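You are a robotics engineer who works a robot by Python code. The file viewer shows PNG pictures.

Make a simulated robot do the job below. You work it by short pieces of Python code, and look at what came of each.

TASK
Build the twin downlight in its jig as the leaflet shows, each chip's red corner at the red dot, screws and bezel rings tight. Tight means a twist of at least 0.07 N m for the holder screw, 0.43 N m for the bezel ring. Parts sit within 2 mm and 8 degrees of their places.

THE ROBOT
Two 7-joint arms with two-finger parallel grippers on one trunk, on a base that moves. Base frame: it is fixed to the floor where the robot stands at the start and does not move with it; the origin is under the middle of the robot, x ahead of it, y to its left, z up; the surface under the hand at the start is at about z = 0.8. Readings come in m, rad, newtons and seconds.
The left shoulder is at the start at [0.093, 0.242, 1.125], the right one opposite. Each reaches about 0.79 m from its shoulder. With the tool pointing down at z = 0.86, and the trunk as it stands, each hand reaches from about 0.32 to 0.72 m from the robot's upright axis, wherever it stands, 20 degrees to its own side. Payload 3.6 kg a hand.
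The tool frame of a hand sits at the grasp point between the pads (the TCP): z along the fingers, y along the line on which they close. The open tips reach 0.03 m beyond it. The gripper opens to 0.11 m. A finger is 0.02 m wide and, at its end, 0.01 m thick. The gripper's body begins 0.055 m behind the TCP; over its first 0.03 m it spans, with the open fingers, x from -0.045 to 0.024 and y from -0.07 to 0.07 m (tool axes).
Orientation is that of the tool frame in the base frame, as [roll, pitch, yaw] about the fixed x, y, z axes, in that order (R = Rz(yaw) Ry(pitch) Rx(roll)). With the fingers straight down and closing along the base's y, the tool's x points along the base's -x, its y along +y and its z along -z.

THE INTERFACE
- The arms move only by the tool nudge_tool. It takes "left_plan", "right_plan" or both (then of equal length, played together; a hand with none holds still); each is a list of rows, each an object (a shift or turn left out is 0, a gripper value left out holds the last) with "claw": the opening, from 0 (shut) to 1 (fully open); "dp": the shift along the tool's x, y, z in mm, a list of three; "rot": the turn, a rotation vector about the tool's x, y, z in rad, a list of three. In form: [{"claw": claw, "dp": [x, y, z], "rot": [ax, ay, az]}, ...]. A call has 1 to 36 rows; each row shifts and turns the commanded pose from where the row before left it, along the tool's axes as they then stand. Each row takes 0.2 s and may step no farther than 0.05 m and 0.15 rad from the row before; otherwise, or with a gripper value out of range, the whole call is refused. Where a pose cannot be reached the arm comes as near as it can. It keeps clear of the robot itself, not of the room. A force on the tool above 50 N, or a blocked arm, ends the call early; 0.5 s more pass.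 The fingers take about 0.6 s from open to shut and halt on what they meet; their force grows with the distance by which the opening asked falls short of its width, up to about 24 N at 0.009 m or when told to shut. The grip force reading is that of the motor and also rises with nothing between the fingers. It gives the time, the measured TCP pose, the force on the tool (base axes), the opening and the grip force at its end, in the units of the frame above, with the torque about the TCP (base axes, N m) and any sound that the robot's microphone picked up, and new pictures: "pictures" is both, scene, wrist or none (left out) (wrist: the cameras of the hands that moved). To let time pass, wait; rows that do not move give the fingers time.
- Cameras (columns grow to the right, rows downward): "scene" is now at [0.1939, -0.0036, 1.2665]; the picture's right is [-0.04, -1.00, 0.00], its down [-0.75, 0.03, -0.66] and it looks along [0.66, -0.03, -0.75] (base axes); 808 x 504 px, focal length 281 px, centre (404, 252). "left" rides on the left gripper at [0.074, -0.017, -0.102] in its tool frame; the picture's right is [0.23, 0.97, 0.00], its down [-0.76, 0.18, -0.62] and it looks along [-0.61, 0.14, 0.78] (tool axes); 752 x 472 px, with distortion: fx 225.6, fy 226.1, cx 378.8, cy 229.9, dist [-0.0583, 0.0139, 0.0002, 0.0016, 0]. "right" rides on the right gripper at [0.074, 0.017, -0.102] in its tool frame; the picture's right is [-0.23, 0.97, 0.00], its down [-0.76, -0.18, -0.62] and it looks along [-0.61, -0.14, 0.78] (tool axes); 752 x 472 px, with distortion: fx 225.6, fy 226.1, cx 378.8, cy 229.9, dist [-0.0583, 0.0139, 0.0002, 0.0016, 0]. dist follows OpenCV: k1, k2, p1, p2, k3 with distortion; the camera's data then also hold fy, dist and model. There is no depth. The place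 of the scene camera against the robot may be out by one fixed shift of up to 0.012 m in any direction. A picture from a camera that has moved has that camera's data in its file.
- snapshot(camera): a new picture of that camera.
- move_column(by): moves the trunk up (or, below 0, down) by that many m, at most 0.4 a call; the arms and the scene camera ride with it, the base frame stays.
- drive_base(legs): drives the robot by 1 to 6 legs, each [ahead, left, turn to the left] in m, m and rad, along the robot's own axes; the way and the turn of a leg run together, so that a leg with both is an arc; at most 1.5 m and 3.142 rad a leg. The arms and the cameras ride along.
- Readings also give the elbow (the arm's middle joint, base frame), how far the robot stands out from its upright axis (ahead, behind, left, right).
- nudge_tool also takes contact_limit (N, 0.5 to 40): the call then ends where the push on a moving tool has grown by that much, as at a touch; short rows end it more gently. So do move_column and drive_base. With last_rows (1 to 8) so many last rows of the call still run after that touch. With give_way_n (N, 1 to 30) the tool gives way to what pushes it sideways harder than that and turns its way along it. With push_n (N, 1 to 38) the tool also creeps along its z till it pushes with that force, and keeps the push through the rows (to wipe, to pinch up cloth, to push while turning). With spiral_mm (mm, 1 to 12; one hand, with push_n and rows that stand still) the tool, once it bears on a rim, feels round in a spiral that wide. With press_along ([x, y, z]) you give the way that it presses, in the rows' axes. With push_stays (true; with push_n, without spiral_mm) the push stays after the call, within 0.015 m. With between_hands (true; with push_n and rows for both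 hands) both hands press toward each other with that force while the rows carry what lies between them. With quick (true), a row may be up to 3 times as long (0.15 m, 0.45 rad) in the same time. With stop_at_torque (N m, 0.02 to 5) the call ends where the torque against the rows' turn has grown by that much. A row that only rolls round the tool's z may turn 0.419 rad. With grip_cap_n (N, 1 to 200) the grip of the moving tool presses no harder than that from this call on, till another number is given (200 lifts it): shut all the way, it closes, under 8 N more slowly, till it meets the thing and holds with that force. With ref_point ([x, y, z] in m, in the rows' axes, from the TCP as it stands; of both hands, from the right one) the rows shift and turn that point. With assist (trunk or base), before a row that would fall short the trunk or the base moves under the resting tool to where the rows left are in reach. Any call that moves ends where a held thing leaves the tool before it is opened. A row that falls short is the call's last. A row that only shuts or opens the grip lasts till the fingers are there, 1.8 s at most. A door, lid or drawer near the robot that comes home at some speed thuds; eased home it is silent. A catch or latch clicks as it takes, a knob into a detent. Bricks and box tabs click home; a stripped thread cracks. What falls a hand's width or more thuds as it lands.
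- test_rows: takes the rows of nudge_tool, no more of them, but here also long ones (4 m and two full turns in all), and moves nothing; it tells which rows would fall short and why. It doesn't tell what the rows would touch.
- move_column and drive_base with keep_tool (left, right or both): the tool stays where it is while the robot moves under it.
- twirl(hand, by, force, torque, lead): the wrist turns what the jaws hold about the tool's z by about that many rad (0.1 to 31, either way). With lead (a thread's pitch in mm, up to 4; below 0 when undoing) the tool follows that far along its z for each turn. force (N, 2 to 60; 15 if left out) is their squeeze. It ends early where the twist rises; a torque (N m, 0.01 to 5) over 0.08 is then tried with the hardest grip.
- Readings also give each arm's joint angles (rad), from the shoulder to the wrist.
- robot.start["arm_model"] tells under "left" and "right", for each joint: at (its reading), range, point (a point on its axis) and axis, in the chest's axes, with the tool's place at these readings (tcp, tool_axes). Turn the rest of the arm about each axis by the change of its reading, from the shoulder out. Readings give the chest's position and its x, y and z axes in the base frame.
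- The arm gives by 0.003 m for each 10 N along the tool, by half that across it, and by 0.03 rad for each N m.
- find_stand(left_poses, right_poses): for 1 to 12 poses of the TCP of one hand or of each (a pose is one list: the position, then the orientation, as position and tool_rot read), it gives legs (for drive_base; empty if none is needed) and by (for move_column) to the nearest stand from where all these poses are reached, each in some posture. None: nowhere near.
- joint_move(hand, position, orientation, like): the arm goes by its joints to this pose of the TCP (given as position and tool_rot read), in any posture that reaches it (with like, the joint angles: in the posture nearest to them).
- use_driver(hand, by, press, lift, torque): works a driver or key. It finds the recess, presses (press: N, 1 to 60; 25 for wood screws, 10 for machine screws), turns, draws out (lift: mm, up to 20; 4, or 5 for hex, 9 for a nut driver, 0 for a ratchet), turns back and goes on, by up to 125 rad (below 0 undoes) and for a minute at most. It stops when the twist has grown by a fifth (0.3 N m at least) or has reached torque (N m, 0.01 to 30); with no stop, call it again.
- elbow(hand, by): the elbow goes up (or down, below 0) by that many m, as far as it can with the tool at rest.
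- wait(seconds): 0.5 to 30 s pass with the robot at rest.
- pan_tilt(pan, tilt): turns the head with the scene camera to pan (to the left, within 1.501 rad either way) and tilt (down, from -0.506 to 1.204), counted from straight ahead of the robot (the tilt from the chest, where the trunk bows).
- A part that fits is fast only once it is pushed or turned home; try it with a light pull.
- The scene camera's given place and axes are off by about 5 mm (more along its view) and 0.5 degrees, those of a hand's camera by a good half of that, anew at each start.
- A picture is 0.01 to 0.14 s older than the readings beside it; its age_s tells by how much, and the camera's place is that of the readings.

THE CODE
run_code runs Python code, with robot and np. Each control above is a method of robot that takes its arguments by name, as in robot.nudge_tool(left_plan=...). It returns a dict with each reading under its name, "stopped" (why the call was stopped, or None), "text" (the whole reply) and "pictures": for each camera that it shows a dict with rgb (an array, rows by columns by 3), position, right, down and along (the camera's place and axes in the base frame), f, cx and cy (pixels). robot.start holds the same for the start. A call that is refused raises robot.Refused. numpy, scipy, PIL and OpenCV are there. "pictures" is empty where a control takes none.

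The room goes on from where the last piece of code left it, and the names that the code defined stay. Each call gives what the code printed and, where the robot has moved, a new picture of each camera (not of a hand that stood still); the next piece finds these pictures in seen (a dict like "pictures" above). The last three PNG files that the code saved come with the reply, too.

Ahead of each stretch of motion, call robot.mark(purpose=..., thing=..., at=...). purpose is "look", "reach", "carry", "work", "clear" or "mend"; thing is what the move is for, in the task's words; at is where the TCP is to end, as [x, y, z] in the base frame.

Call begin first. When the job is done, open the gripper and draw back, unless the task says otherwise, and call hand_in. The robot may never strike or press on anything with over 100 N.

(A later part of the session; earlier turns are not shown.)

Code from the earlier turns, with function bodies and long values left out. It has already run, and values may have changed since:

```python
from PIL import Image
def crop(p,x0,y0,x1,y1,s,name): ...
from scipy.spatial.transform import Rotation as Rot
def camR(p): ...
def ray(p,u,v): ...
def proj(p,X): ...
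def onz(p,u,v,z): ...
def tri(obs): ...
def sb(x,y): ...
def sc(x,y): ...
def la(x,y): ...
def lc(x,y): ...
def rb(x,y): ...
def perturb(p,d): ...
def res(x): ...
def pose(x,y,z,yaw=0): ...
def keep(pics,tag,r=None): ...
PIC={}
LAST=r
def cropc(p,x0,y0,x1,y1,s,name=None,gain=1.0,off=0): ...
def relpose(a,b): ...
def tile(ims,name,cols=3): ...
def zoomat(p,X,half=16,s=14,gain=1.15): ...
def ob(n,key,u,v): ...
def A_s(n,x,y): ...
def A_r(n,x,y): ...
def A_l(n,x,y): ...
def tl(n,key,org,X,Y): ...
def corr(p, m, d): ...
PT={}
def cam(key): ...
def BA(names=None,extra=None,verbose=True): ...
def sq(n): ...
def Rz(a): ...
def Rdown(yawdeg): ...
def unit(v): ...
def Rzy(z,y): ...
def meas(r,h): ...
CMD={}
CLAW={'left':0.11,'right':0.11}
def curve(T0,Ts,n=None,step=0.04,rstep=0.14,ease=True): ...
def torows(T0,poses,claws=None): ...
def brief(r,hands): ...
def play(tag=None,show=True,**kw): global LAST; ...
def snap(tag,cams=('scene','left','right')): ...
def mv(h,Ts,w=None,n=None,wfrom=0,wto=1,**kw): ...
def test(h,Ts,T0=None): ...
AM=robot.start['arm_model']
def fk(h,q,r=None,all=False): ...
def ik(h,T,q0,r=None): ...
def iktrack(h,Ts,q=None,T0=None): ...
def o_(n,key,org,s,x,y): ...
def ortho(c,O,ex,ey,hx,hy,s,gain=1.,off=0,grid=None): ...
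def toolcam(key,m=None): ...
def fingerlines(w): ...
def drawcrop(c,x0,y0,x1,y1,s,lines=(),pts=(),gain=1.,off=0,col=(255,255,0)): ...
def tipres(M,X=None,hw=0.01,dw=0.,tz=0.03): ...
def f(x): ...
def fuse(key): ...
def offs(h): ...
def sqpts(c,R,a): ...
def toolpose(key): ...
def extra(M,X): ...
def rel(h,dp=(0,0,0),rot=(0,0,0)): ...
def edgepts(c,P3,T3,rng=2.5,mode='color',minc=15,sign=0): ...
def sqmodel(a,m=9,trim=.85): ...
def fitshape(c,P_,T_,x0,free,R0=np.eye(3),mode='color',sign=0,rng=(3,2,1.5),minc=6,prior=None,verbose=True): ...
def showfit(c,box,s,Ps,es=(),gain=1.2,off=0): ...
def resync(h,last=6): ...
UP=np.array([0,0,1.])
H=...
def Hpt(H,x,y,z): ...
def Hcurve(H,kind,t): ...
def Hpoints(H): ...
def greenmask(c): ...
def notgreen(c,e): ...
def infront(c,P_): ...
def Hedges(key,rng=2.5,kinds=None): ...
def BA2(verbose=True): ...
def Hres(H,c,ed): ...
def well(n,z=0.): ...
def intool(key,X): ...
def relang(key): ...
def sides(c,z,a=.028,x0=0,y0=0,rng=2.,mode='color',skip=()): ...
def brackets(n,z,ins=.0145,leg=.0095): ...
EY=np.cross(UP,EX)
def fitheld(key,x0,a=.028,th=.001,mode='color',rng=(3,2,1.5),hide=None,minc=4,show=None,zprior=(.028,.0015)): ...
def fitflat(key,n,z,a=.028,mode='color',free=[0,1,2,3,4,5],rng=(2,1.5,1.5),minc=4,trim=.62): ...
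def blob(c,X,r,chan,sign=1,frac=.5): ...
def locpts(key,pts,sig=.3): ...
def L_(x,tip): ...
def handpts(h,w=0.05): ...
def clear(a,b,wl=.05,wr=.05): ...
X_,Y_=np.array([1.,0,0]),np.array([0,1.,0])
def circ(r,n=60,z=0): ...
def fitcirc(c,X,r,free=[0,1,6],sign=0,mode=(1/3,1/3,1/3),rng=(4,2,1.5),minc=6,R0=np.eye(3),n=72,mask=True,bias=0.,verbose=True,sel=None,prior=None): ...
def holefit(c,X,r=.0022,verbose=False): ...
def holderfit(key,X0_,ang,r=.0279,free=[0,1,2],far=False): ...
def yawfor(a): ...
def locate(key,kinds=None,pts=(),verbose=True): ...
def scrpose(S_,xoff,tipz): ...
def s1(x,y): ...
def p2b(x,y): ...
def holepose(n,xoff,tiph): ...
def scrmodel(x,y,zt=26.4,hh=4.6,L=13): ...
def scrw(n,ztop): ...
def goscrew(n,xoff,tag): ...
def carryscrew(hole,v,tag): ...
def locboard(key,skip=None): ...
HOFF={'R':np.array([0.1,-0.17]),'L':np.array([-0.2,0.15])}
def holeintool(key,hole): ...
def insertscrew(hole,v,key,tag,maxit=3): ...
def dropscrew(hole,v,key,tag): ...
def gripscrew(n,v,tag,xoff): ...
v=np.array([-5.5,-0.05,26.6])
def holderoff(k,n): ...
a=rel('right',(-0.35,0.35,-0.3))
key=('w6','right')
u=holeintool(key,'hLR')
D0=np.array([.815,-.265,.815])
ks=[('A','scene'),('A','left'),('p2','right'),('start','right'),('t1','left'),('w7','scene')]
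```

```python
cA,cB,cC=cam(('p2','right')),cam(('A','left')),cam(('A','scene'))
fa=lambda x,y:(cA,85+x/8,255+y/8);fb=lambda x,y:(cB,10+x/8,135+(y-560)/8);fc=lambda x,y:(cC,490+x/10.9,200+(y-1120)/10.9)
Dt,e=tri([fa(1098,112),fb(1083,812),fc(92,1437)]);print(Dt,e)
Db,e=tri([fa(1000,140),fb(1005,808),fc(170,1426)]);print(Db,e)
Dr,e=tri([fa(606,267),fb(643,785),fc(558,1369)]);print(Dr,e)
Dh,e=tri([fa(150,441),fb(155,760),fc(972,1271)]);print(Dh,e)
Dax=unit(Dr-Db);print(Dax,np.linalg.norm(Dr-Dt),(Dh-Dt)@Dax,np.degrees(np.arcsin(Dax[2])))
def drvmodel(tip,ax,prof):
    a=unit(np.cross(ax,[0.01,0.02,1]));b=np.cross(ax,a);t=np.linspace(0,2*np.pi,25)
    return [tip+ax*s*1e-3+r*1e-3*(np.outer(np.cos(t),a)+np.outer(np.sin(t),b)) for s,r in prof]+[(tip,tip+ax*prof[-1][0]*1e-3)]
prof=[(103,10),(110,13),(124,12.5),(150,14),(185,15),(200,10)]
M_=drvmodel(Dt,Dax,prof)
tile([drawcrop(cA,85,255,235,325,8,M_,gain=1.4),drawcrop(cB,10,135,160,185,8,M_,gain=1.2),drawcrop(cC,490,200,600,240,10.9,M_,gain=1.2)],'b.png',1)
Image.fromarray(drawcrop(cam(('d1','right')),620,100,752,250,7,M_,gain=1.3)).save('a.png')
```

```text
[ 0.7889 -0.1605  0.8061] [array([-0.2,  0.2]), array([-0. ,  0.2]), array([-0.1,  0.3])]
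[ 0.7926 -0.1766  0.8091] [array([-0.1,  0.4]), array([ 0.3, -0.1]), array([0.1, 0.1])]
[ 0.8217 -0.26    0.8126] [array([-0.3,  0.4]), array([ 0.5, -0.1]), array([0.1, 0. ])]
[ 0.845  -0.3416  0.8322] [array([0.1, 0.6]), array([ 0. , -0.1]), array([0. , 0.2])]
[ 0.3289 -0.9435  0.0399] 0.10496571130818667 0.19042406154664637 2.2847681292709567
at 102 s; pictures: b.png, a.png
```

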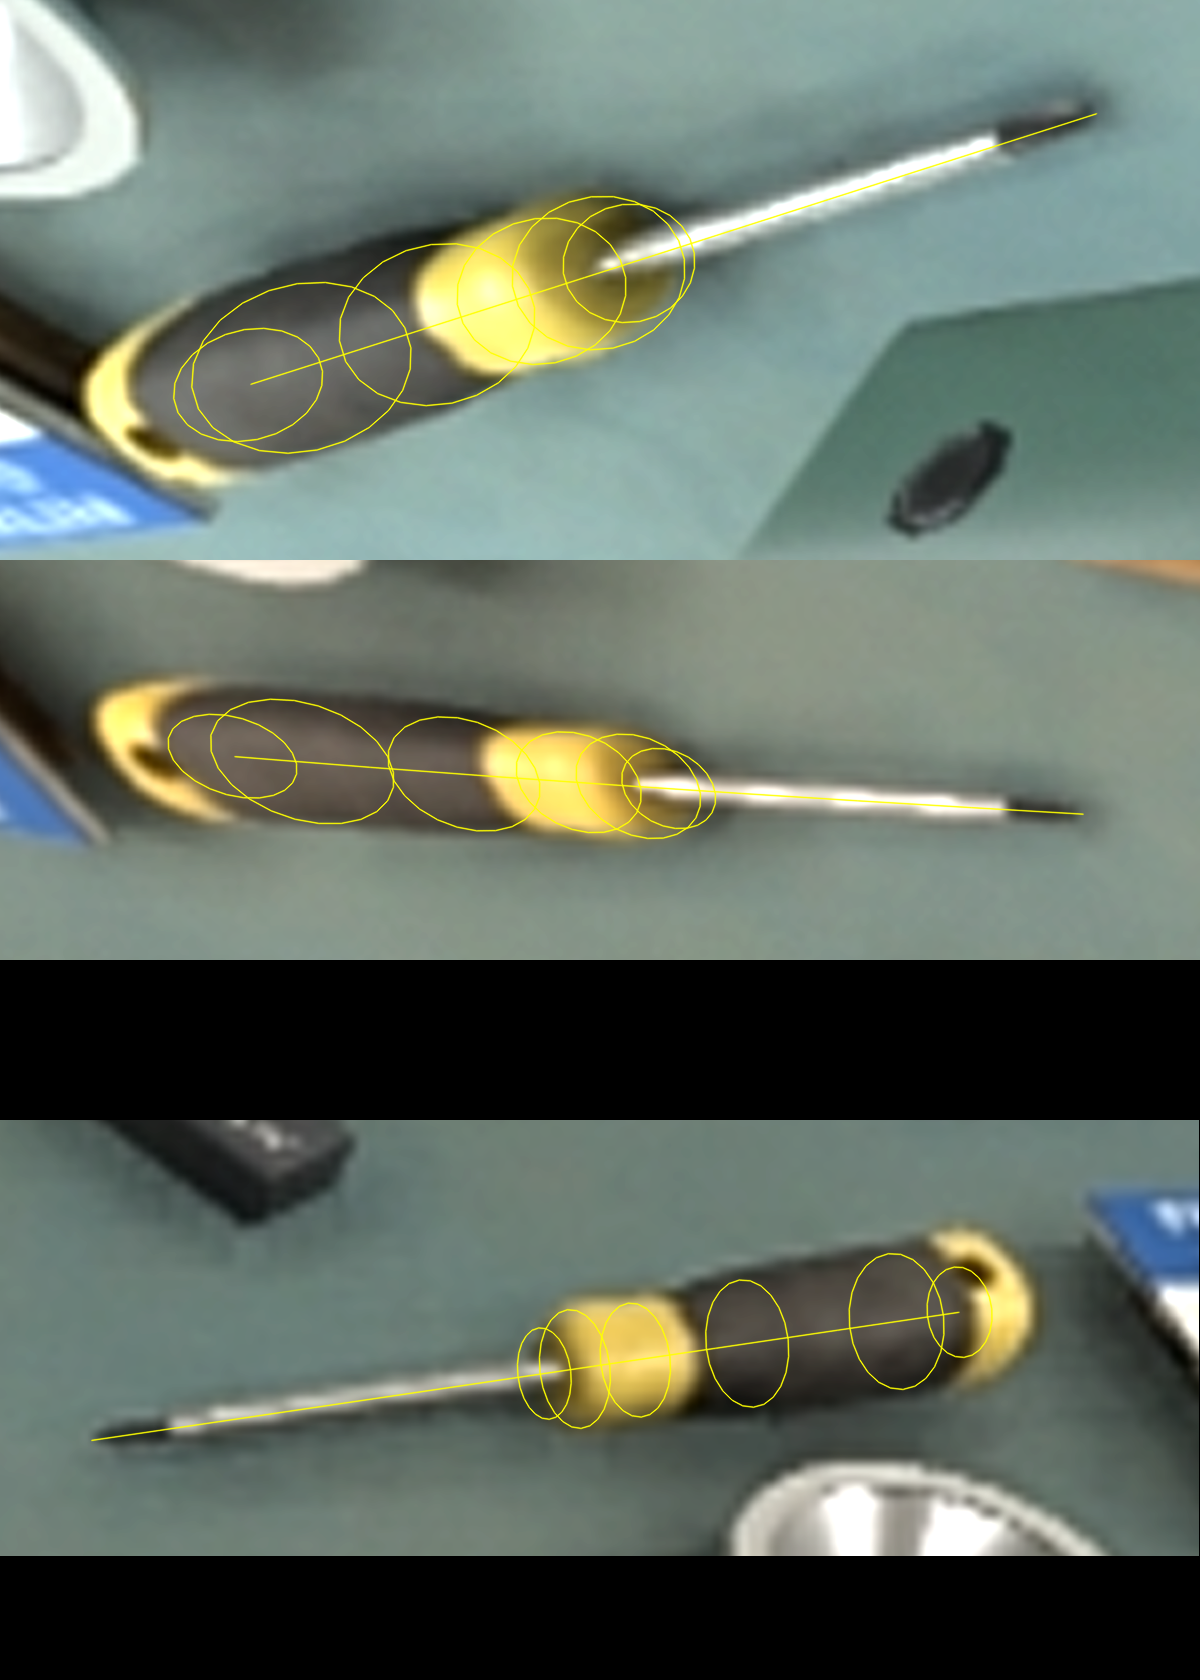

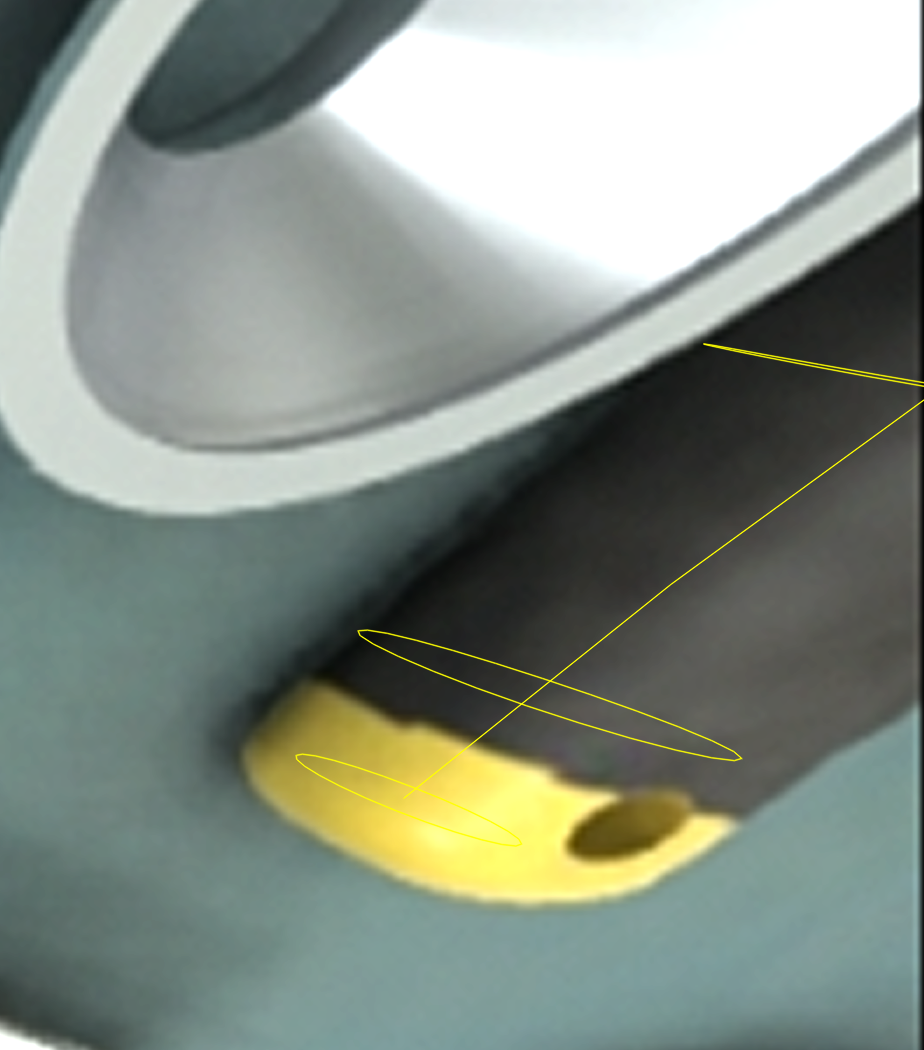

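```python
resync('right',4)
Dt=np.array([.7878,-.1595,.8043]);Dax=unit([.3289,-.9435,.075])
prof=[(105,11),(110,13.5),(125,13),(150,15.5),(175,17),(192,16),(203,12)]
M_=drvmodel(Dt,Dax,prof)
tile([drawcrop(cA,85,255,235,325,6,M_,gain=1.4),drawcrop(cC,490,200,600,240,8,M_,gain=1.2),drawcrop(cam(('d1','right')),640,150,752,240,6,M_,gain=1.3)],'b.png',1)
Dp=Dt+.122*Dax
def Rxz(x,z): z=unit(z);x=unit(np.array(x)-z*np.dot(x,z));return np.c_[x,np.cross(z,x),z]
fw=unit(np.cross(UP,Dax));print(fw)
for tilt in(0,5):
    z=unit(-UP*np.cos(np.radians(tilt))+fw*np.sin(np.radians(tilt)));z=unit(z-Dax*(z@Dax));RD=Rxz(-Dax,z)
    print(tilt,test('right',[(Dp-.1*z,RD),(Dp-.022*z,RD)]))
q=iktrack('right',[(Dp-.1*z,RD),(Dp-.022*z,RD)])
for phi in(30,50,70):
    d=np.array([np.cos(np.radians(phi)),np.sin(np.radians(phi)),0]);RH=Rxz(-UP,d);print(phi,np.degrees(Rot.from_matrix(RD.T@RH).magnitude()))
    iktrack('right',[(Dp-.1*z,RD),(np.array([.60,-.07,1.03]),RH),(np.array([.60,-.07,1.03])-.17*d,RH)],q=q,T0=(Dp-.022*z,RD))
```

```text
resync right [-0.1045 -0.8663  0.0834] [-0.0012 -0.001   0.002 ]
[ 0.9443  0.3292 -0.    ]
0 every row is in reach
5 every row is in reach
[ 0.817 -0.27   0.913] [ 1.88  0.65 -1.91  0.99 -1.91  1.58 -1.84] err 0.0 elbow [ 0.535 -0.378  1.145]
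[ 0.825 -0.273  0.835] [ 1.71  0.58 -1.87  0.83 -1.88  1.43 -1.85] err 0.0 elbow [ 0.541 -0.357  1.099]
30 121.10333541150841
[ 0.817 -0.27   0.913] [ 1.88  0.65 -1.91  0.99 -1.91  1.58 -1.84] err 0.0 elbow [ 0.535 -0.378  1.145]
[ 0.6  -0.07  1.03] [ 2.92 -0.38 -2.55  2.48 -2.84  1.49 -0.5 ] err 0.896 elbow [ 0.35  -0.112  1.375]
[ 0.453 -0.155  1.03 ] [ 2.57 -0.38 -2.2   2.49 -2.84  2.38 -0.99] err 1.62 elbow [ 0.418 -0.092  1.315]
50 134.12338466450944
[ 0.817 -0.27   0.913] [ 1.88  0.65 -1.91  0.99 -1.91  1.58 -1.84] err 0.0 elbow [ 0.535 -0.378  1.145]
[ 0.6  -0.07  1.03] [ 0.41  0.69 -0.39  2.43 -2.84  0.71 -2.98] err 0.414 elbow [ 0.355 -0.439  0.888]
[ 0.491 -0.2    1.03 ] [-0.82  1.1   0.54  2.49 -2.84 -0.34 -2.28] err 0.512 elbow [ 0.205 -0.568  1.039]
70 147.9568883146979
[ 0.817 -0.27   0.913] [ 1.88  0.65 -1.91  0.99 -1.91  1.58 -1.84] err 0.0 elbow [ 0.535 -0.378  1.145]
[ 0.6  -0.07  1.03] [ 1.    1.14 -1.04  2.26 -2.26  0.05 -2.83] err 0.06 elbow [ 0.414 -0.512  1.028]
[ 0.542 -0.23   1.03 ] [ 1.01  1.79 -1.3   2.34 -2.4  -0.68 -2.28] err 0.0 elbow [ 0.281 -0.578  1.159]
at 102 s; pictures: scene, b.png
```

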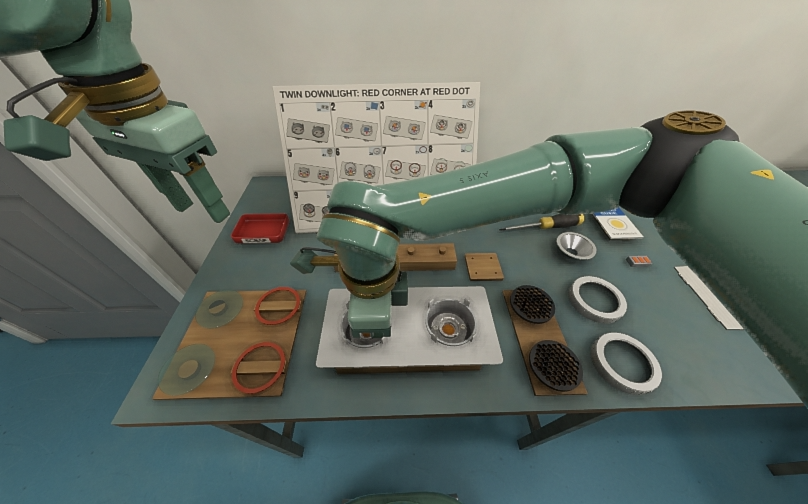

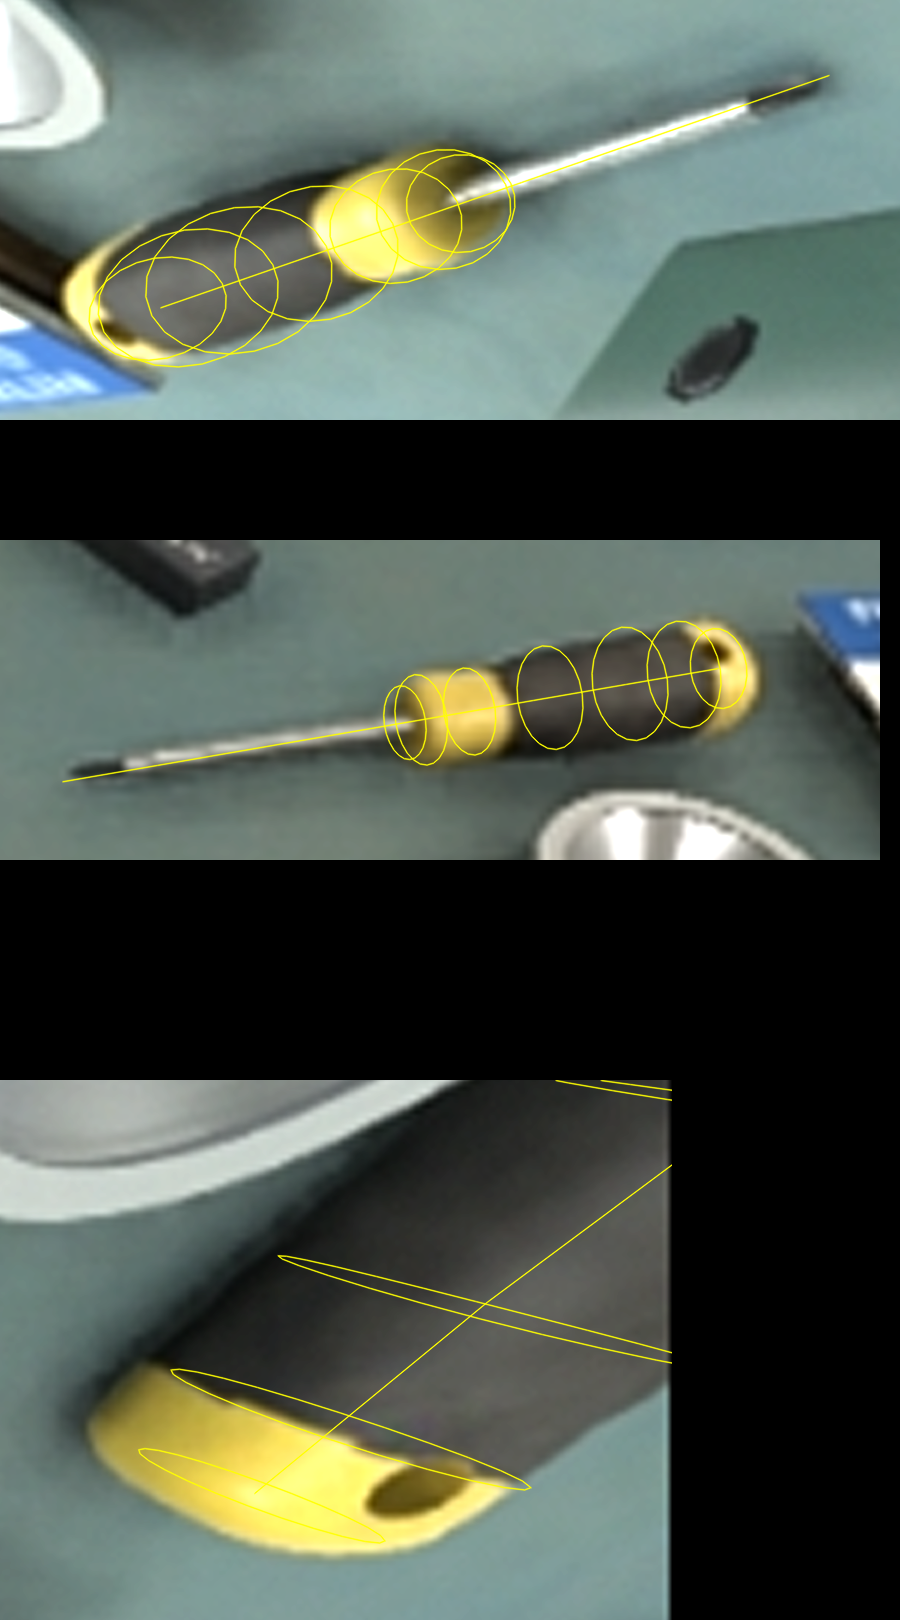

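```python
z=unit(-UP-Dax*(-UP@Dax));RD=Rxz(-Dax,z);zD=z
def margin(h,q): lo,hi=np.array(AM[h]['range']).T;return np.minimum(q-lo,hi-q).min()
def track(h,T0,Ts,q):
    e=0;m=9
    for t in curve(T0,Ts,step=.045,ease=False): q,ee=ik(h,t,q);e=max(e,ee);m=min(m,margin(h,q))
    return q,e,m
q0=ik('right',(Dp-.1*z,RD),np.array([1.88,0.65,-1.91,0.99,-1.91,1.58,-1.84]))[0]
def hand_pose(phi,al):
    d=np.array([np.cos(np.radians(phi)),np.sin(np.radians(phi)),0]);zz=np.sin(np.radians(al))*d-np.cos(np.radians(al))*UP;rear=np.cos(np.radians(al))*d+np.sin(np.radians(al))*UP
    return Rxz(-rear,zz),rear
for pos in([.60,-.03,1.02],[.56,0.0,1.0],[.62,.02,1.0]):
  for phi,al in((50,50),(65,50),(50,65),(65,65),(80,65),(70,80),(80,90)):
    RH,rear=hand_pose(phi,al);q,e,m=track('right',(Dp-.1*z,RD),[(np.array(pos),RH)],q0)
    print(pos,phi,al,np.round(q,2),round(e,3),round(m,2))
```

```text
[0.6, -0.03, 1.02] 50 50 [ 2.14  0.8  -1.91  2.32 -2.51  0.98 -2.21] 0.0 0.2
[0.6, -0.03, 1.02] 65 50 [ 2.09  0.88 -1.87  2.23 -2.14  0.74 -2.66] 0.0 0.28
[0.6, -0.03, 1.02] 50 65 [ 1.32  0.88 -1.16  2.39 -2.84  1.16 -2.56] 0.088 0.02
[0.6, -0.03, 1.02] 65 65 [ 2.01  0.96 -1.94  2.3  -2.68  0.49 -2.17] 0.0 0.17
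[0.6, -0.03, 1.02] 80 65 [ 2.42  0.79 -2.46  2.15 -1.89 -0.16 -2.59] 0.0 0.02
[0.6, -0.03, 1.02] 70 80 [ 1.36  1.04 -1.37  2.26 -2.67  0.29 -2.43] 0.001 0.02
[0.6, -0.03, 1.02] 80 90 [ 1.33  1.03 -1.41  2.11 -2.84 -0.16 -2.1 ] 0.001 0.02
[0.56, 0.0, 1.0] 50 50 [ 2.12  0.65 -1.94  2.39 -2.71  1.11 -1.99] 0.0 0.12
[0.56, 0.0, 1.0] 65 50 [ 2.07  0.77 -1.9   2.33 -2.44  0.81 -2.34] 0.0 0.18
[0.56, 0.0, 1.0] 50 65 [ 1.47  0.82 -1.35  2.42 -2.84  1.18 -2.44] 0.287 0.02
[0.56, 0.0, 1.0] 65 65 [ 1.58  0.89 -1.54  2.39 -2.82  0.82 -2.38] 0.001 0.02
[0.56, 0.0, 1.0] 80 65 [ 2.02  0.88 -2.02  2.26 -2.5   0.24 -2.32] 0.0 0.23
[0.56, 0.0, 1.0] 70 80 [ 0.8   0.79 -0.84  2.35 -2.61  0.67 -2.98] 0.127 0.02
[0.56, 0.0, 1.0] 80 90 [ 1.1   0.94 -1.26  2.21 -2.21  0.03 -2.97] 0.067 0.02
[0.62, 0.02, 1.0] 50 50 [ 2.08  0.62 -1.92  2.16 -2.57  0.96 -2.13] 0.0 0.29
[0.62, 0.02, 1.0] 65 50 [ 2.03  0.69 -1.88  2.08 -2.23  0.7  -2.55] 0.0 0.42
[0.62, 0.02, 1.0] 50 65 [ 1.46  0.74 -1.35  2.21 -2.84  1.08 -2.47] 0.164 0.02
[0.62, 0.02, 1.0] 65 65 [ 1.93  0.77 -1.92  2.15 -2.83  0.52 -2.03] 0.0 0.04
[0.62, 0.02, 1.0] 80 65 [ 2.14  0.71 -2.18  2.01 -2.19 -0.   -2.41] 0.0 0.39
[0.62, 0.02, 1.0] 70 80 [ 1.07  0.78 -1.05  2.11 -2.46  0.49 -2.93] 0.06 0.02
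[0.62, 0.02, 1.0] 80 90 [ 1.36  0.85 -1.48  1.97 -2.52 -0.14 -2.46] 0.019 0.02
at 102 s; pictures: none, as the robot has not moved
```

```python
import inspect
snap('x0')
for c in ['scene','left','right']:
    Image.fromarray(PIC[('x0',c)]['rgb']).resize((PIC[('x0',c)]['rgb'].shape[1]*2,PIC[('x0',c)]['rgb'].shape[0]*2),Image.BICUBIC).save(f'x0{c}.png')
print(LAST['text'])
print(CMD,CLAW)
print(Dt,Dax,Dp,RD,zD)
print(PT.keys())
```

```text
time: 101.7
left_position: [0.5203, 0.2901, 1.0491]
left_tool_rot: [3.141, 0.006, 2.963]
left_contact_force: [0.9, -0.3, 0.2]
left_mean force: [0.07, -0.25, -0.05]
left_wrist_torque: [0.0, 0.03, -0.02]
left_gripper_width: 0.0522
left_grip_force: 0.0
left_joint angles: [2.142, 0.906, -1.676, 1.88, 2.532, -2.061, 1.288]
left_elbow: [0.2994, 0.4683, 1.2007]
right_position: [0.4753, 0.053, 0.8855]
right_tool_rot: [-3.141, 0.002, 1.763]
right_contact_force: [-0.5, 0.1, 0.2]
right_mean force: [-0.22, -0.1, -0.02]
right_wrist_torque: [-0.04, 0.02, 0.02]
right_gripper_width: 0.0137
right_grip_force: 0.0
right_joint angles: [1.778, 0.15, -1.737, 1.881, -2.133, 1.695, -0.34]
right_elbow: [0.5503, -0.223, 1.1245]
right joints allow a turn about the tool's z of: [3.84, -2.793]
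trunk travel left (down, up): [-0.243, 0.52]
robot x, y, heading: [0.1022, -0.0501, 0.209]
stands out: [0.533, 0.324, 0.537, 0.319]
chest position: [0.1742, -0.0361, 1.1298]
chest axes: [[0.9589, 0.1981, -0.203], [-0.2023, 0.9793, -0.0001], [0.1988, 0.0411, 0.9792]]
head pan, tilt: [-0.042, 0.85]
{'left': [array([0.52, 0.29, 1.05]), array([[-0.9848,  0.1736,  0.    ],
       [ 0.1736,  0.9848,  0.    ],
       [ 0.    ,  0.    , -1.    ]])], 'right': [array([0.4752, 0.053 , 0.8864]), array([[-0.1962,  0.9806,  0.001 ],
       [ 0.9806,  0.1962, -0.0012],
       [-0.0014,  0.0008, -1.    ]])]} {'left': np.float64(0.052), 'right': 0.013}
[ 0.7878 -0.1595  0.8043] [ 0.3282 -0.9416  0.0749] [ 0.8278 -0.2744  0.8134] [[-0.3282  0.9443  0.0246]
 [ 0.9416  0.3292 -0.0707]
 [-0.0749  0.     -0.9972]] [ 0.0246 -0.0707 -0.9972]
dict_keys(['reddotL', 'reddotR', 'plate FL', 'plate NL', 'plate NR', 'plate FR', 'chipL', 'chipR', 'padL', 'padR', 'holderL', 'scr1', 'scr2', 'scr3', 'scr4', 'drvtip', 'glassN', 'glassF', 'hLL', 'hLR', 'hRL', 'hRR', 'padLa', 'padLb', 'padLc', 'padLd', 'chipLa', 'chipLb', 'chipLc', 'chipLd', 'padRa', 'padRb', 'padRc', 'padRd', 'chipRa', 'chipRb', 'chipRc', 'chipRd', 'blkNL', 'blkFL', 'blkNR', 'blkFR', 'blkNLb', 'cLred', 'cLblk', 'cRred', 'cRblk'])
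at 102 s; pictures: x0scene.png, x0left.png, x0right.png
```

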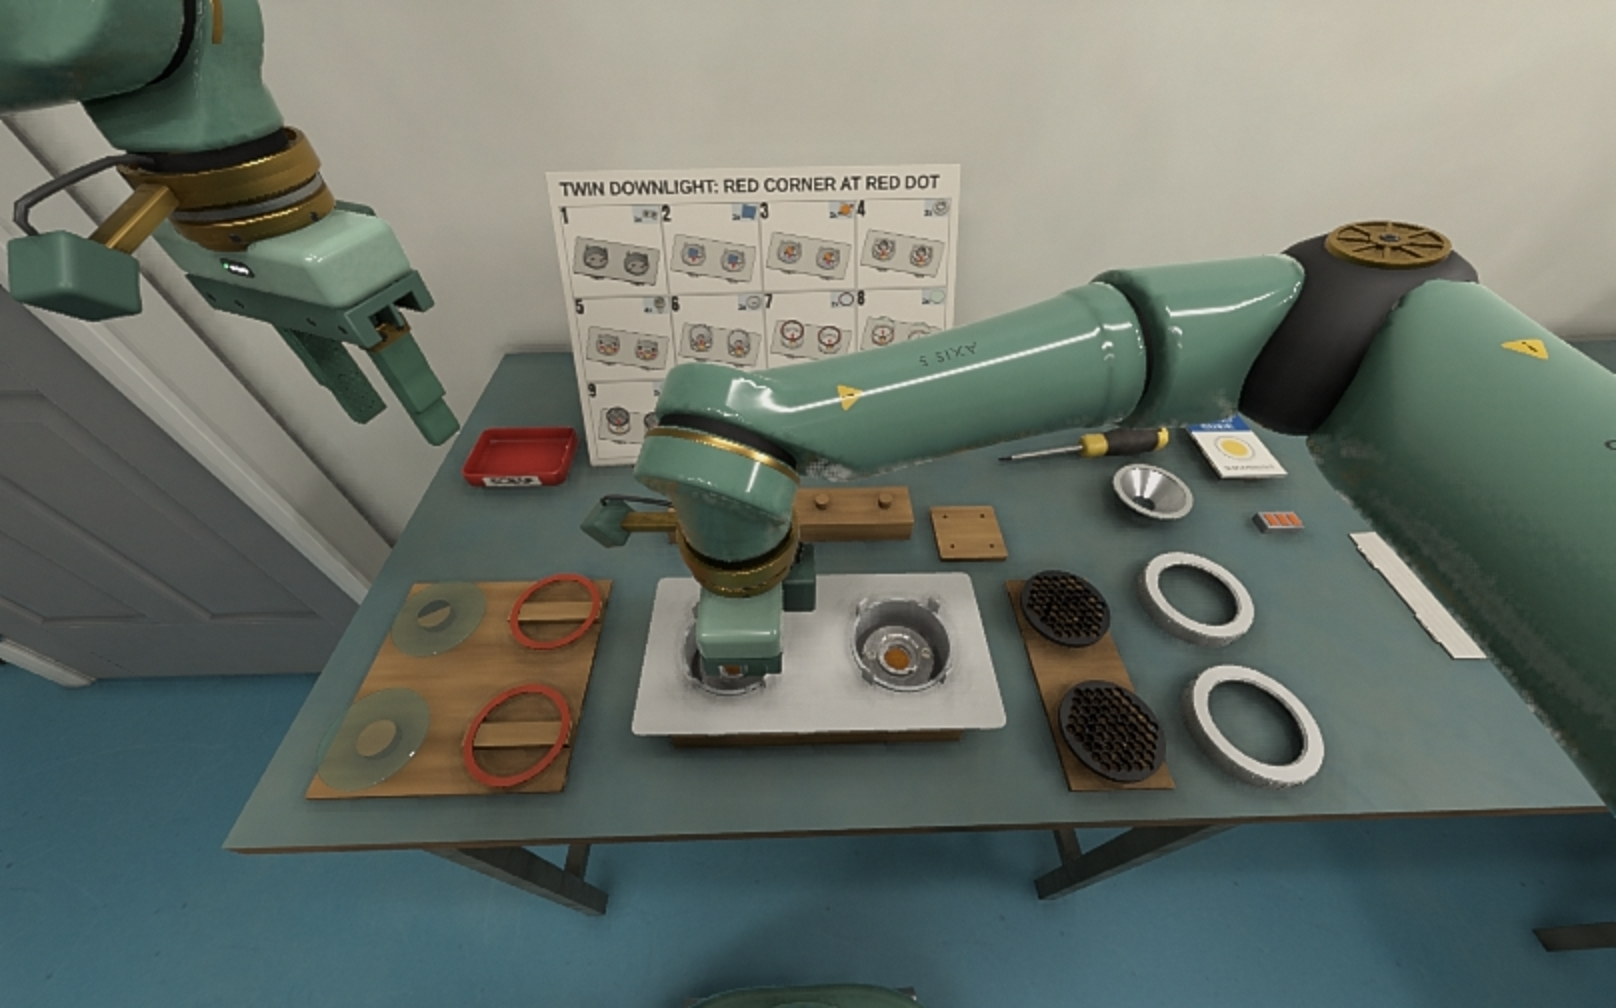

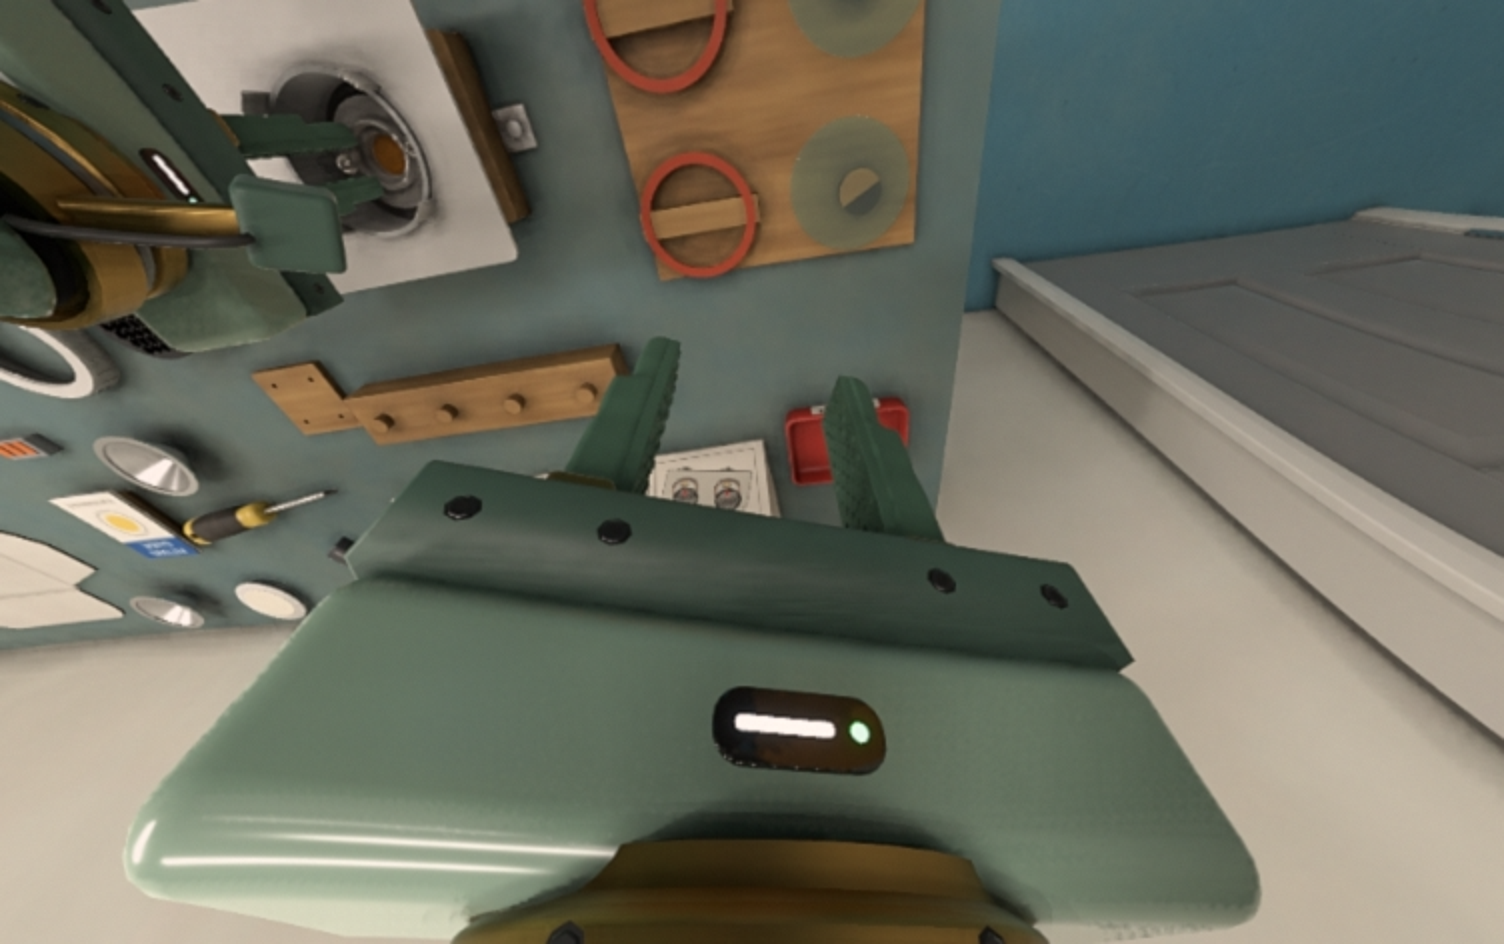

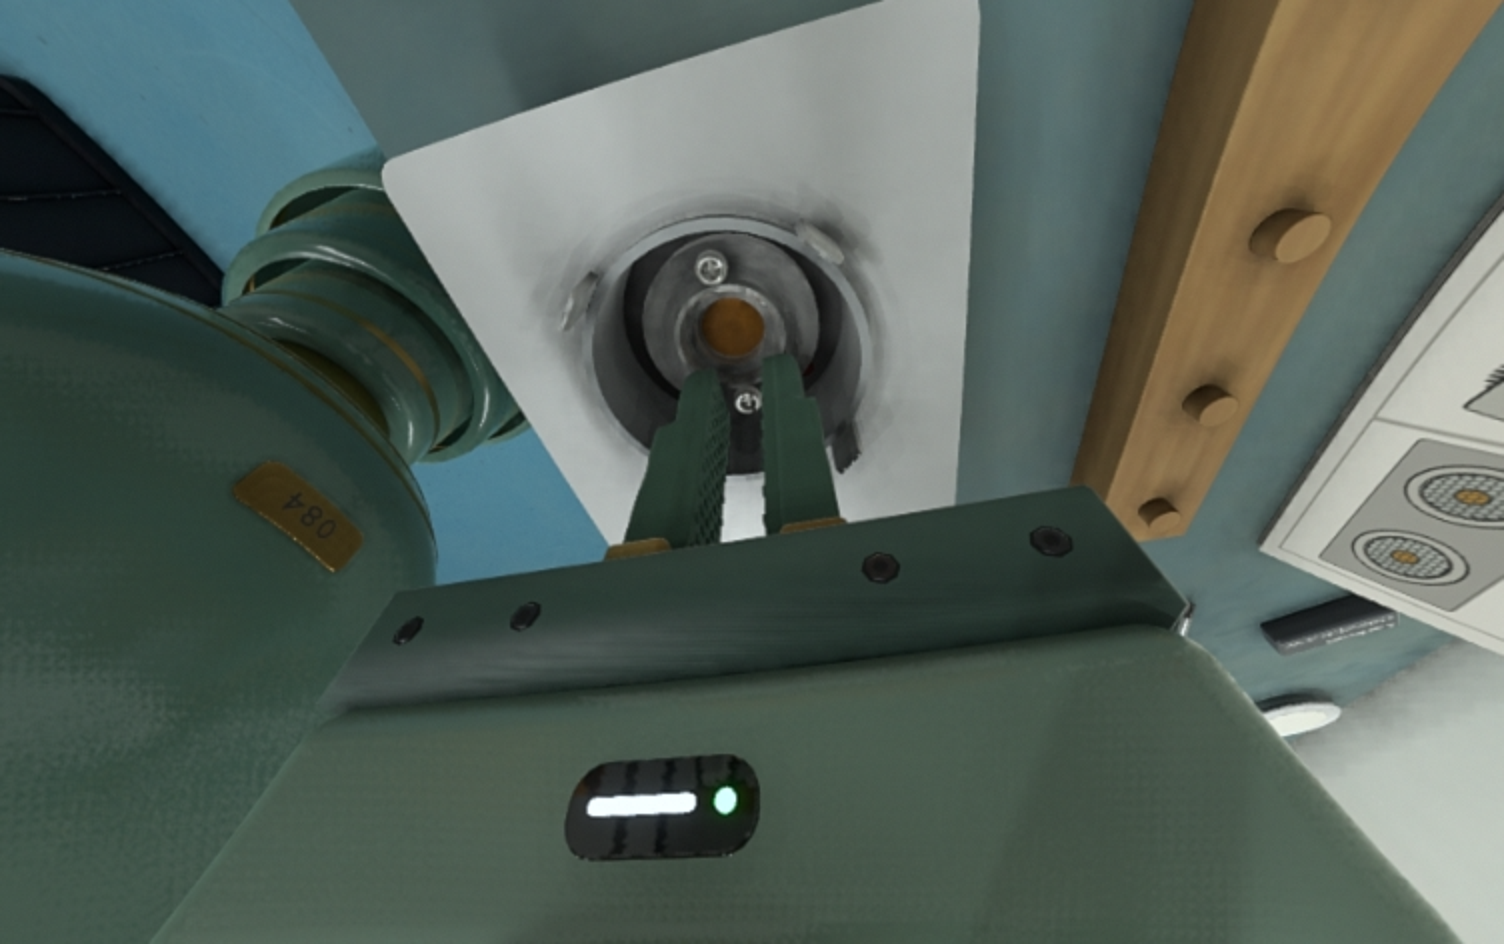

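```python
p0,R0_=CMD['right']
TD=Dp-0.022*zD
hov=TD-0.055*zD
Ts=[(p0+[0,0,0.03],R0_),(p0+[0.002,-0.002,0.068],R0_),(np.array([0.56,-0.03,0.985]),R0_),(np.array([0.76,-0.21,0.955]),RD),(hov,RD)]
poses,cl=mv('right',Ts,w=0.044,wfrom=0.35,wto=0.8,step=0.045)
print(len(poses));print(np.round([p for p,_ in poses],3))
print(robot.test_rows(right_plan=torows(CMD['right'],poses,cl))['text'])
q=iktrack('right',Ts)
```

```text
15
[[ 0.475  0.053  0.913]
 [ 0.477  0.051  0.953]
 [ 0.493  0.036  0.97 ]
 [ 0.525  0.003  0.981]
 [ 0.559 -0.029  0.985]
 [ 0.588 -0.056  0.984]
 [ 0.619 -0.084  0.982]
 [ 0.65  -0.112  0.979]
 [ 0.68  -0.139  0.974]
 [ 0.71  -0.166  0.968]
 [ 0.739 -0.191  0.961]
 [ 0.766 -0.215  0.953]
 [ 0.791 -0.238  0.933]
 [ 0.815 -0.259  0.905]
 [ 0.826 -0.269  0.89 ]]
every row is in reach
[0.475 0.053 0.916] [ 1.84  0.15 -1.69  1.89 -2.08  1.74 -0.36] err 0.0 elbow [ 0.551 -0.224  1.142]
[0.477 0.051 0.954] [ 1.91  0.16 -1.64  1.9  -2.02  1.8  -0.4 ] err 0.0 elbow [ 0.55  -0.228  1.165]
[ 0.56  -0.03   0.985] [ 2.    0.45 -1.67  1.88 -1.96  1.83 -0.72] err 0.0 elbow [ 0.545 -0.319  1.188]
[ 0.76  -0.21   0.955] [ 2.    0.64 -1.91  1.26 -1.95  1.77 -1.67] err 0.0 elbow [ 0.531 -0.377  1.176]
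[ 0.826 -0.269  0.89 ] [ 1.81  0.51 -1.9   0.73 -1.89  1.66 -2.  ] err 0.0 elbow [ 0.547 -0.337  1.126]
at 102 s; pictures: scene
```

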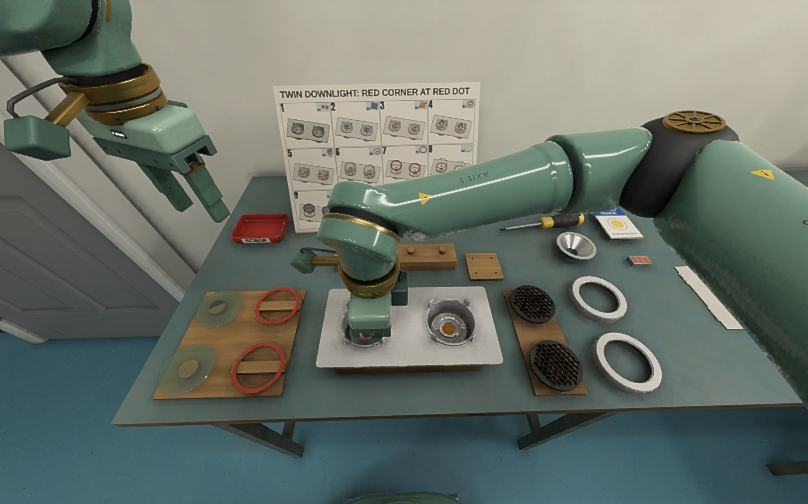

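```python
robot.mark(purpose='reach',thing='screwdriver',at=[float(x) for x in TD])
r=play('x1',right=(poses,cl),grip_cap_n=200)
fuse(('x1','right'));c=cam(('x1','right'))
uv=proj(c,[Dt,Dt+Dax*.205]);print(uv)
o=drawcrop(c,200,20,560,330,4,lines=drvmodel(Dt,Dax,prof));Image.fromarray(o).save('a.png')
```

```text
t 105.4 stopped: None
right pos [ 0.8267 -0.2722  0.8915] err mm [ 0.8 -3.3  1.3] rot err [ 0.0004 -0.0015 -0.0071] F [0.8, -0.1, -0.6] T [0.04, 0.01, -0.02] w 0.0443 g 0.2 q [1.819, 0.522, -1.916, 0.738, -1.881, 1.658, -1.998]
  > right joints allow a turn about the tool's z of: [5.061, -0.873]
[[313.8374 -57.1948]
 [391.4557 237.0459]]
at 105 s; pictures: scene, right, a.png
```

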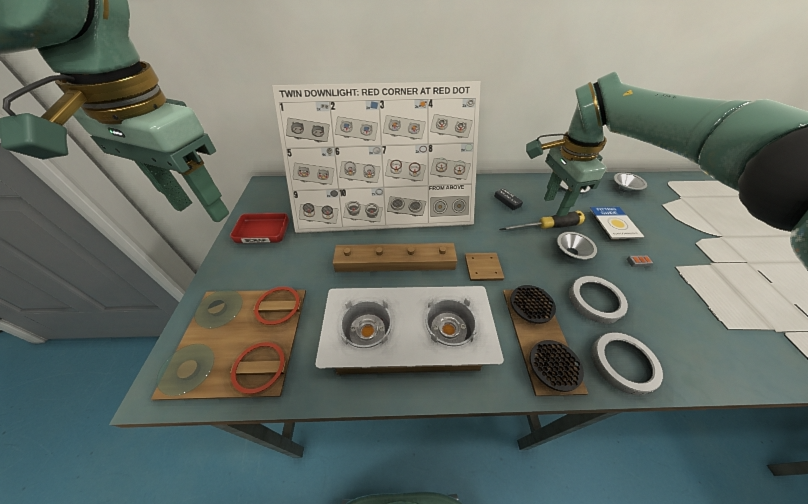

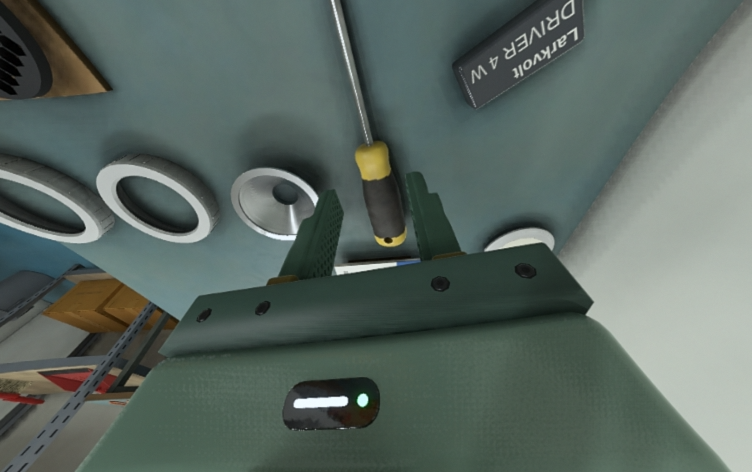

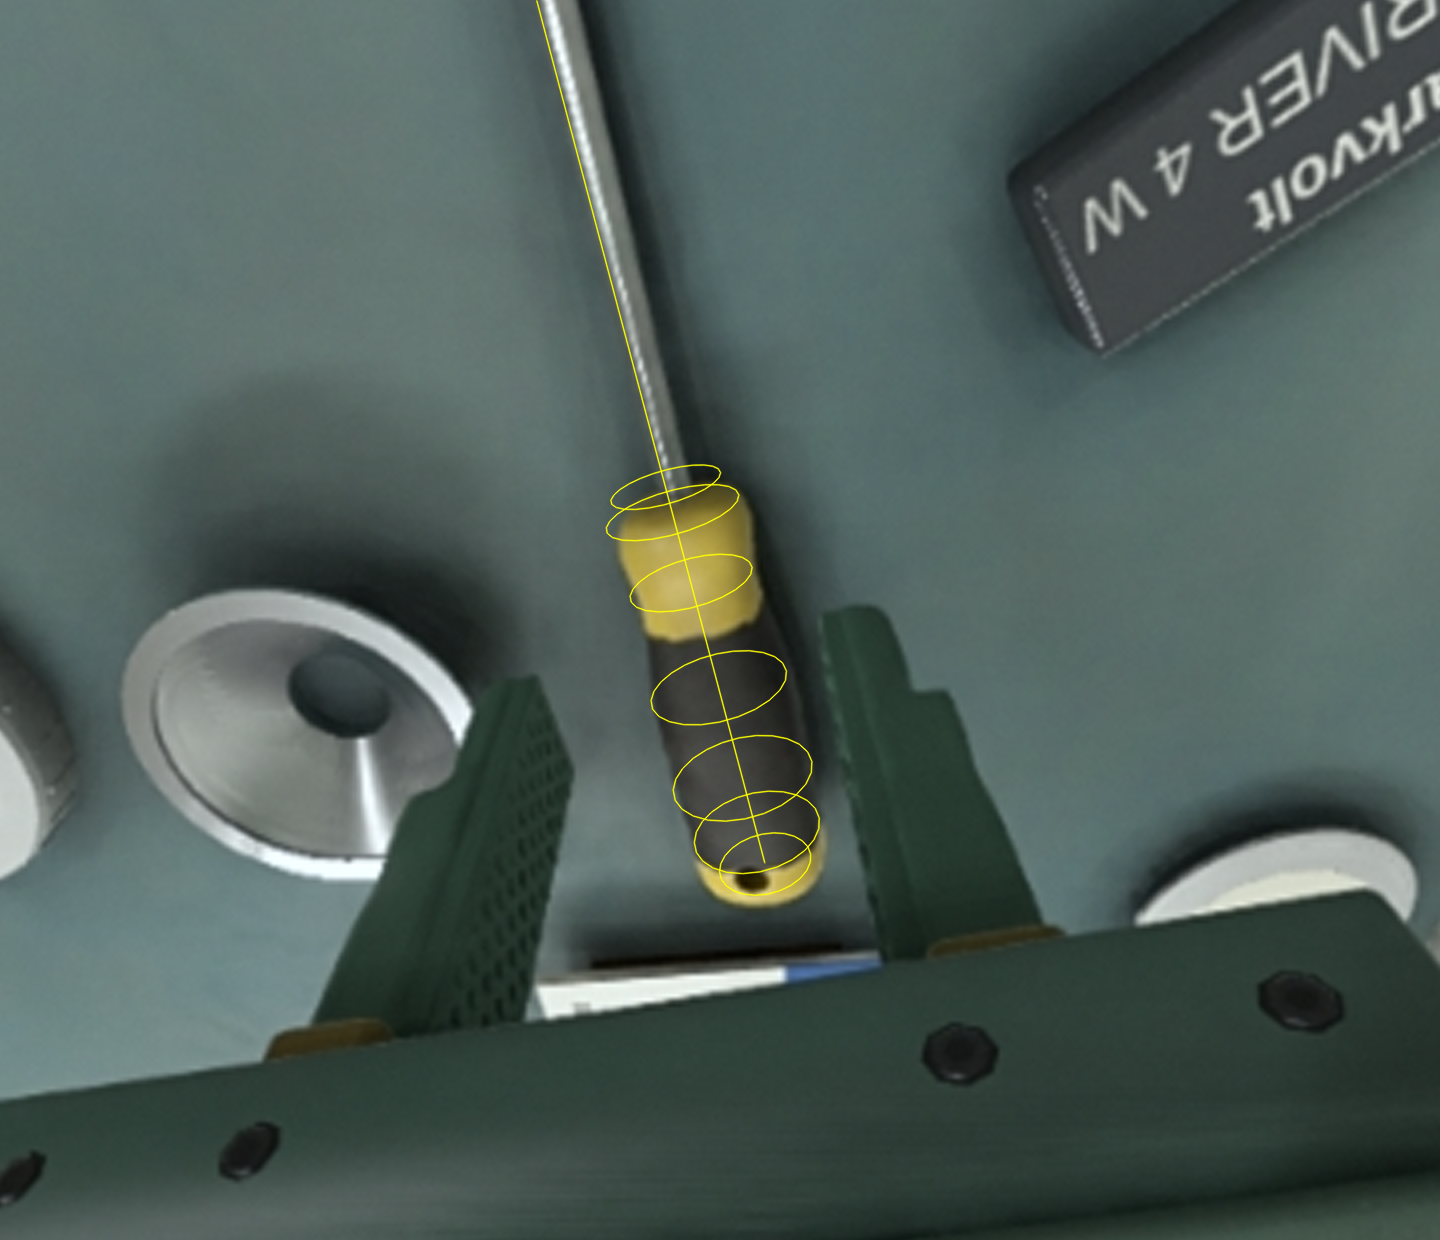

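```python
c=cam(('x1','right'))
o=ortho(c,Dt+Dax*.12,-Dax,unit(np.cross(UP,-Dax)),110,35,6,gain=1.5,grid=10)
cs=cam(('x0','scene'))
uv=proj(cs,[Dt,Dt+Dax*.205]);print(uv)
o2=drawcrop(cs,490,195,600,250,10,lines=drvmodel(Dt,Dax,prof),gain=1.2)
o3=cropc(cs,490,195,600,250,10,gain=1.2)
Image.fromarray(o).save('a.png');tile([o2,o3],'b.png',1)
print(toolpose(('x1','right')),CMD['right'])
```

```text
[[497.2376 230.6446]
 [579.6469 216.4168]]
(array([ 0.8276, -0.2715,  0.8913]), array([[-0.3222,  0.9463,  0.0264],
       [ 0.9436,  0.3233, -0.0719],
       [-0.0766,  0.0017, -0.9971]])) [array([ 0.8259, -0.2689,  0.8902]), array([[-0.3282,  0.9443,  0.0246],
       [ 0.9416,  0.3292, -0.0707],
       [-0.0749,  0.    , -0.9972]])]
at 105 s; pictures: a.png, b.png
```

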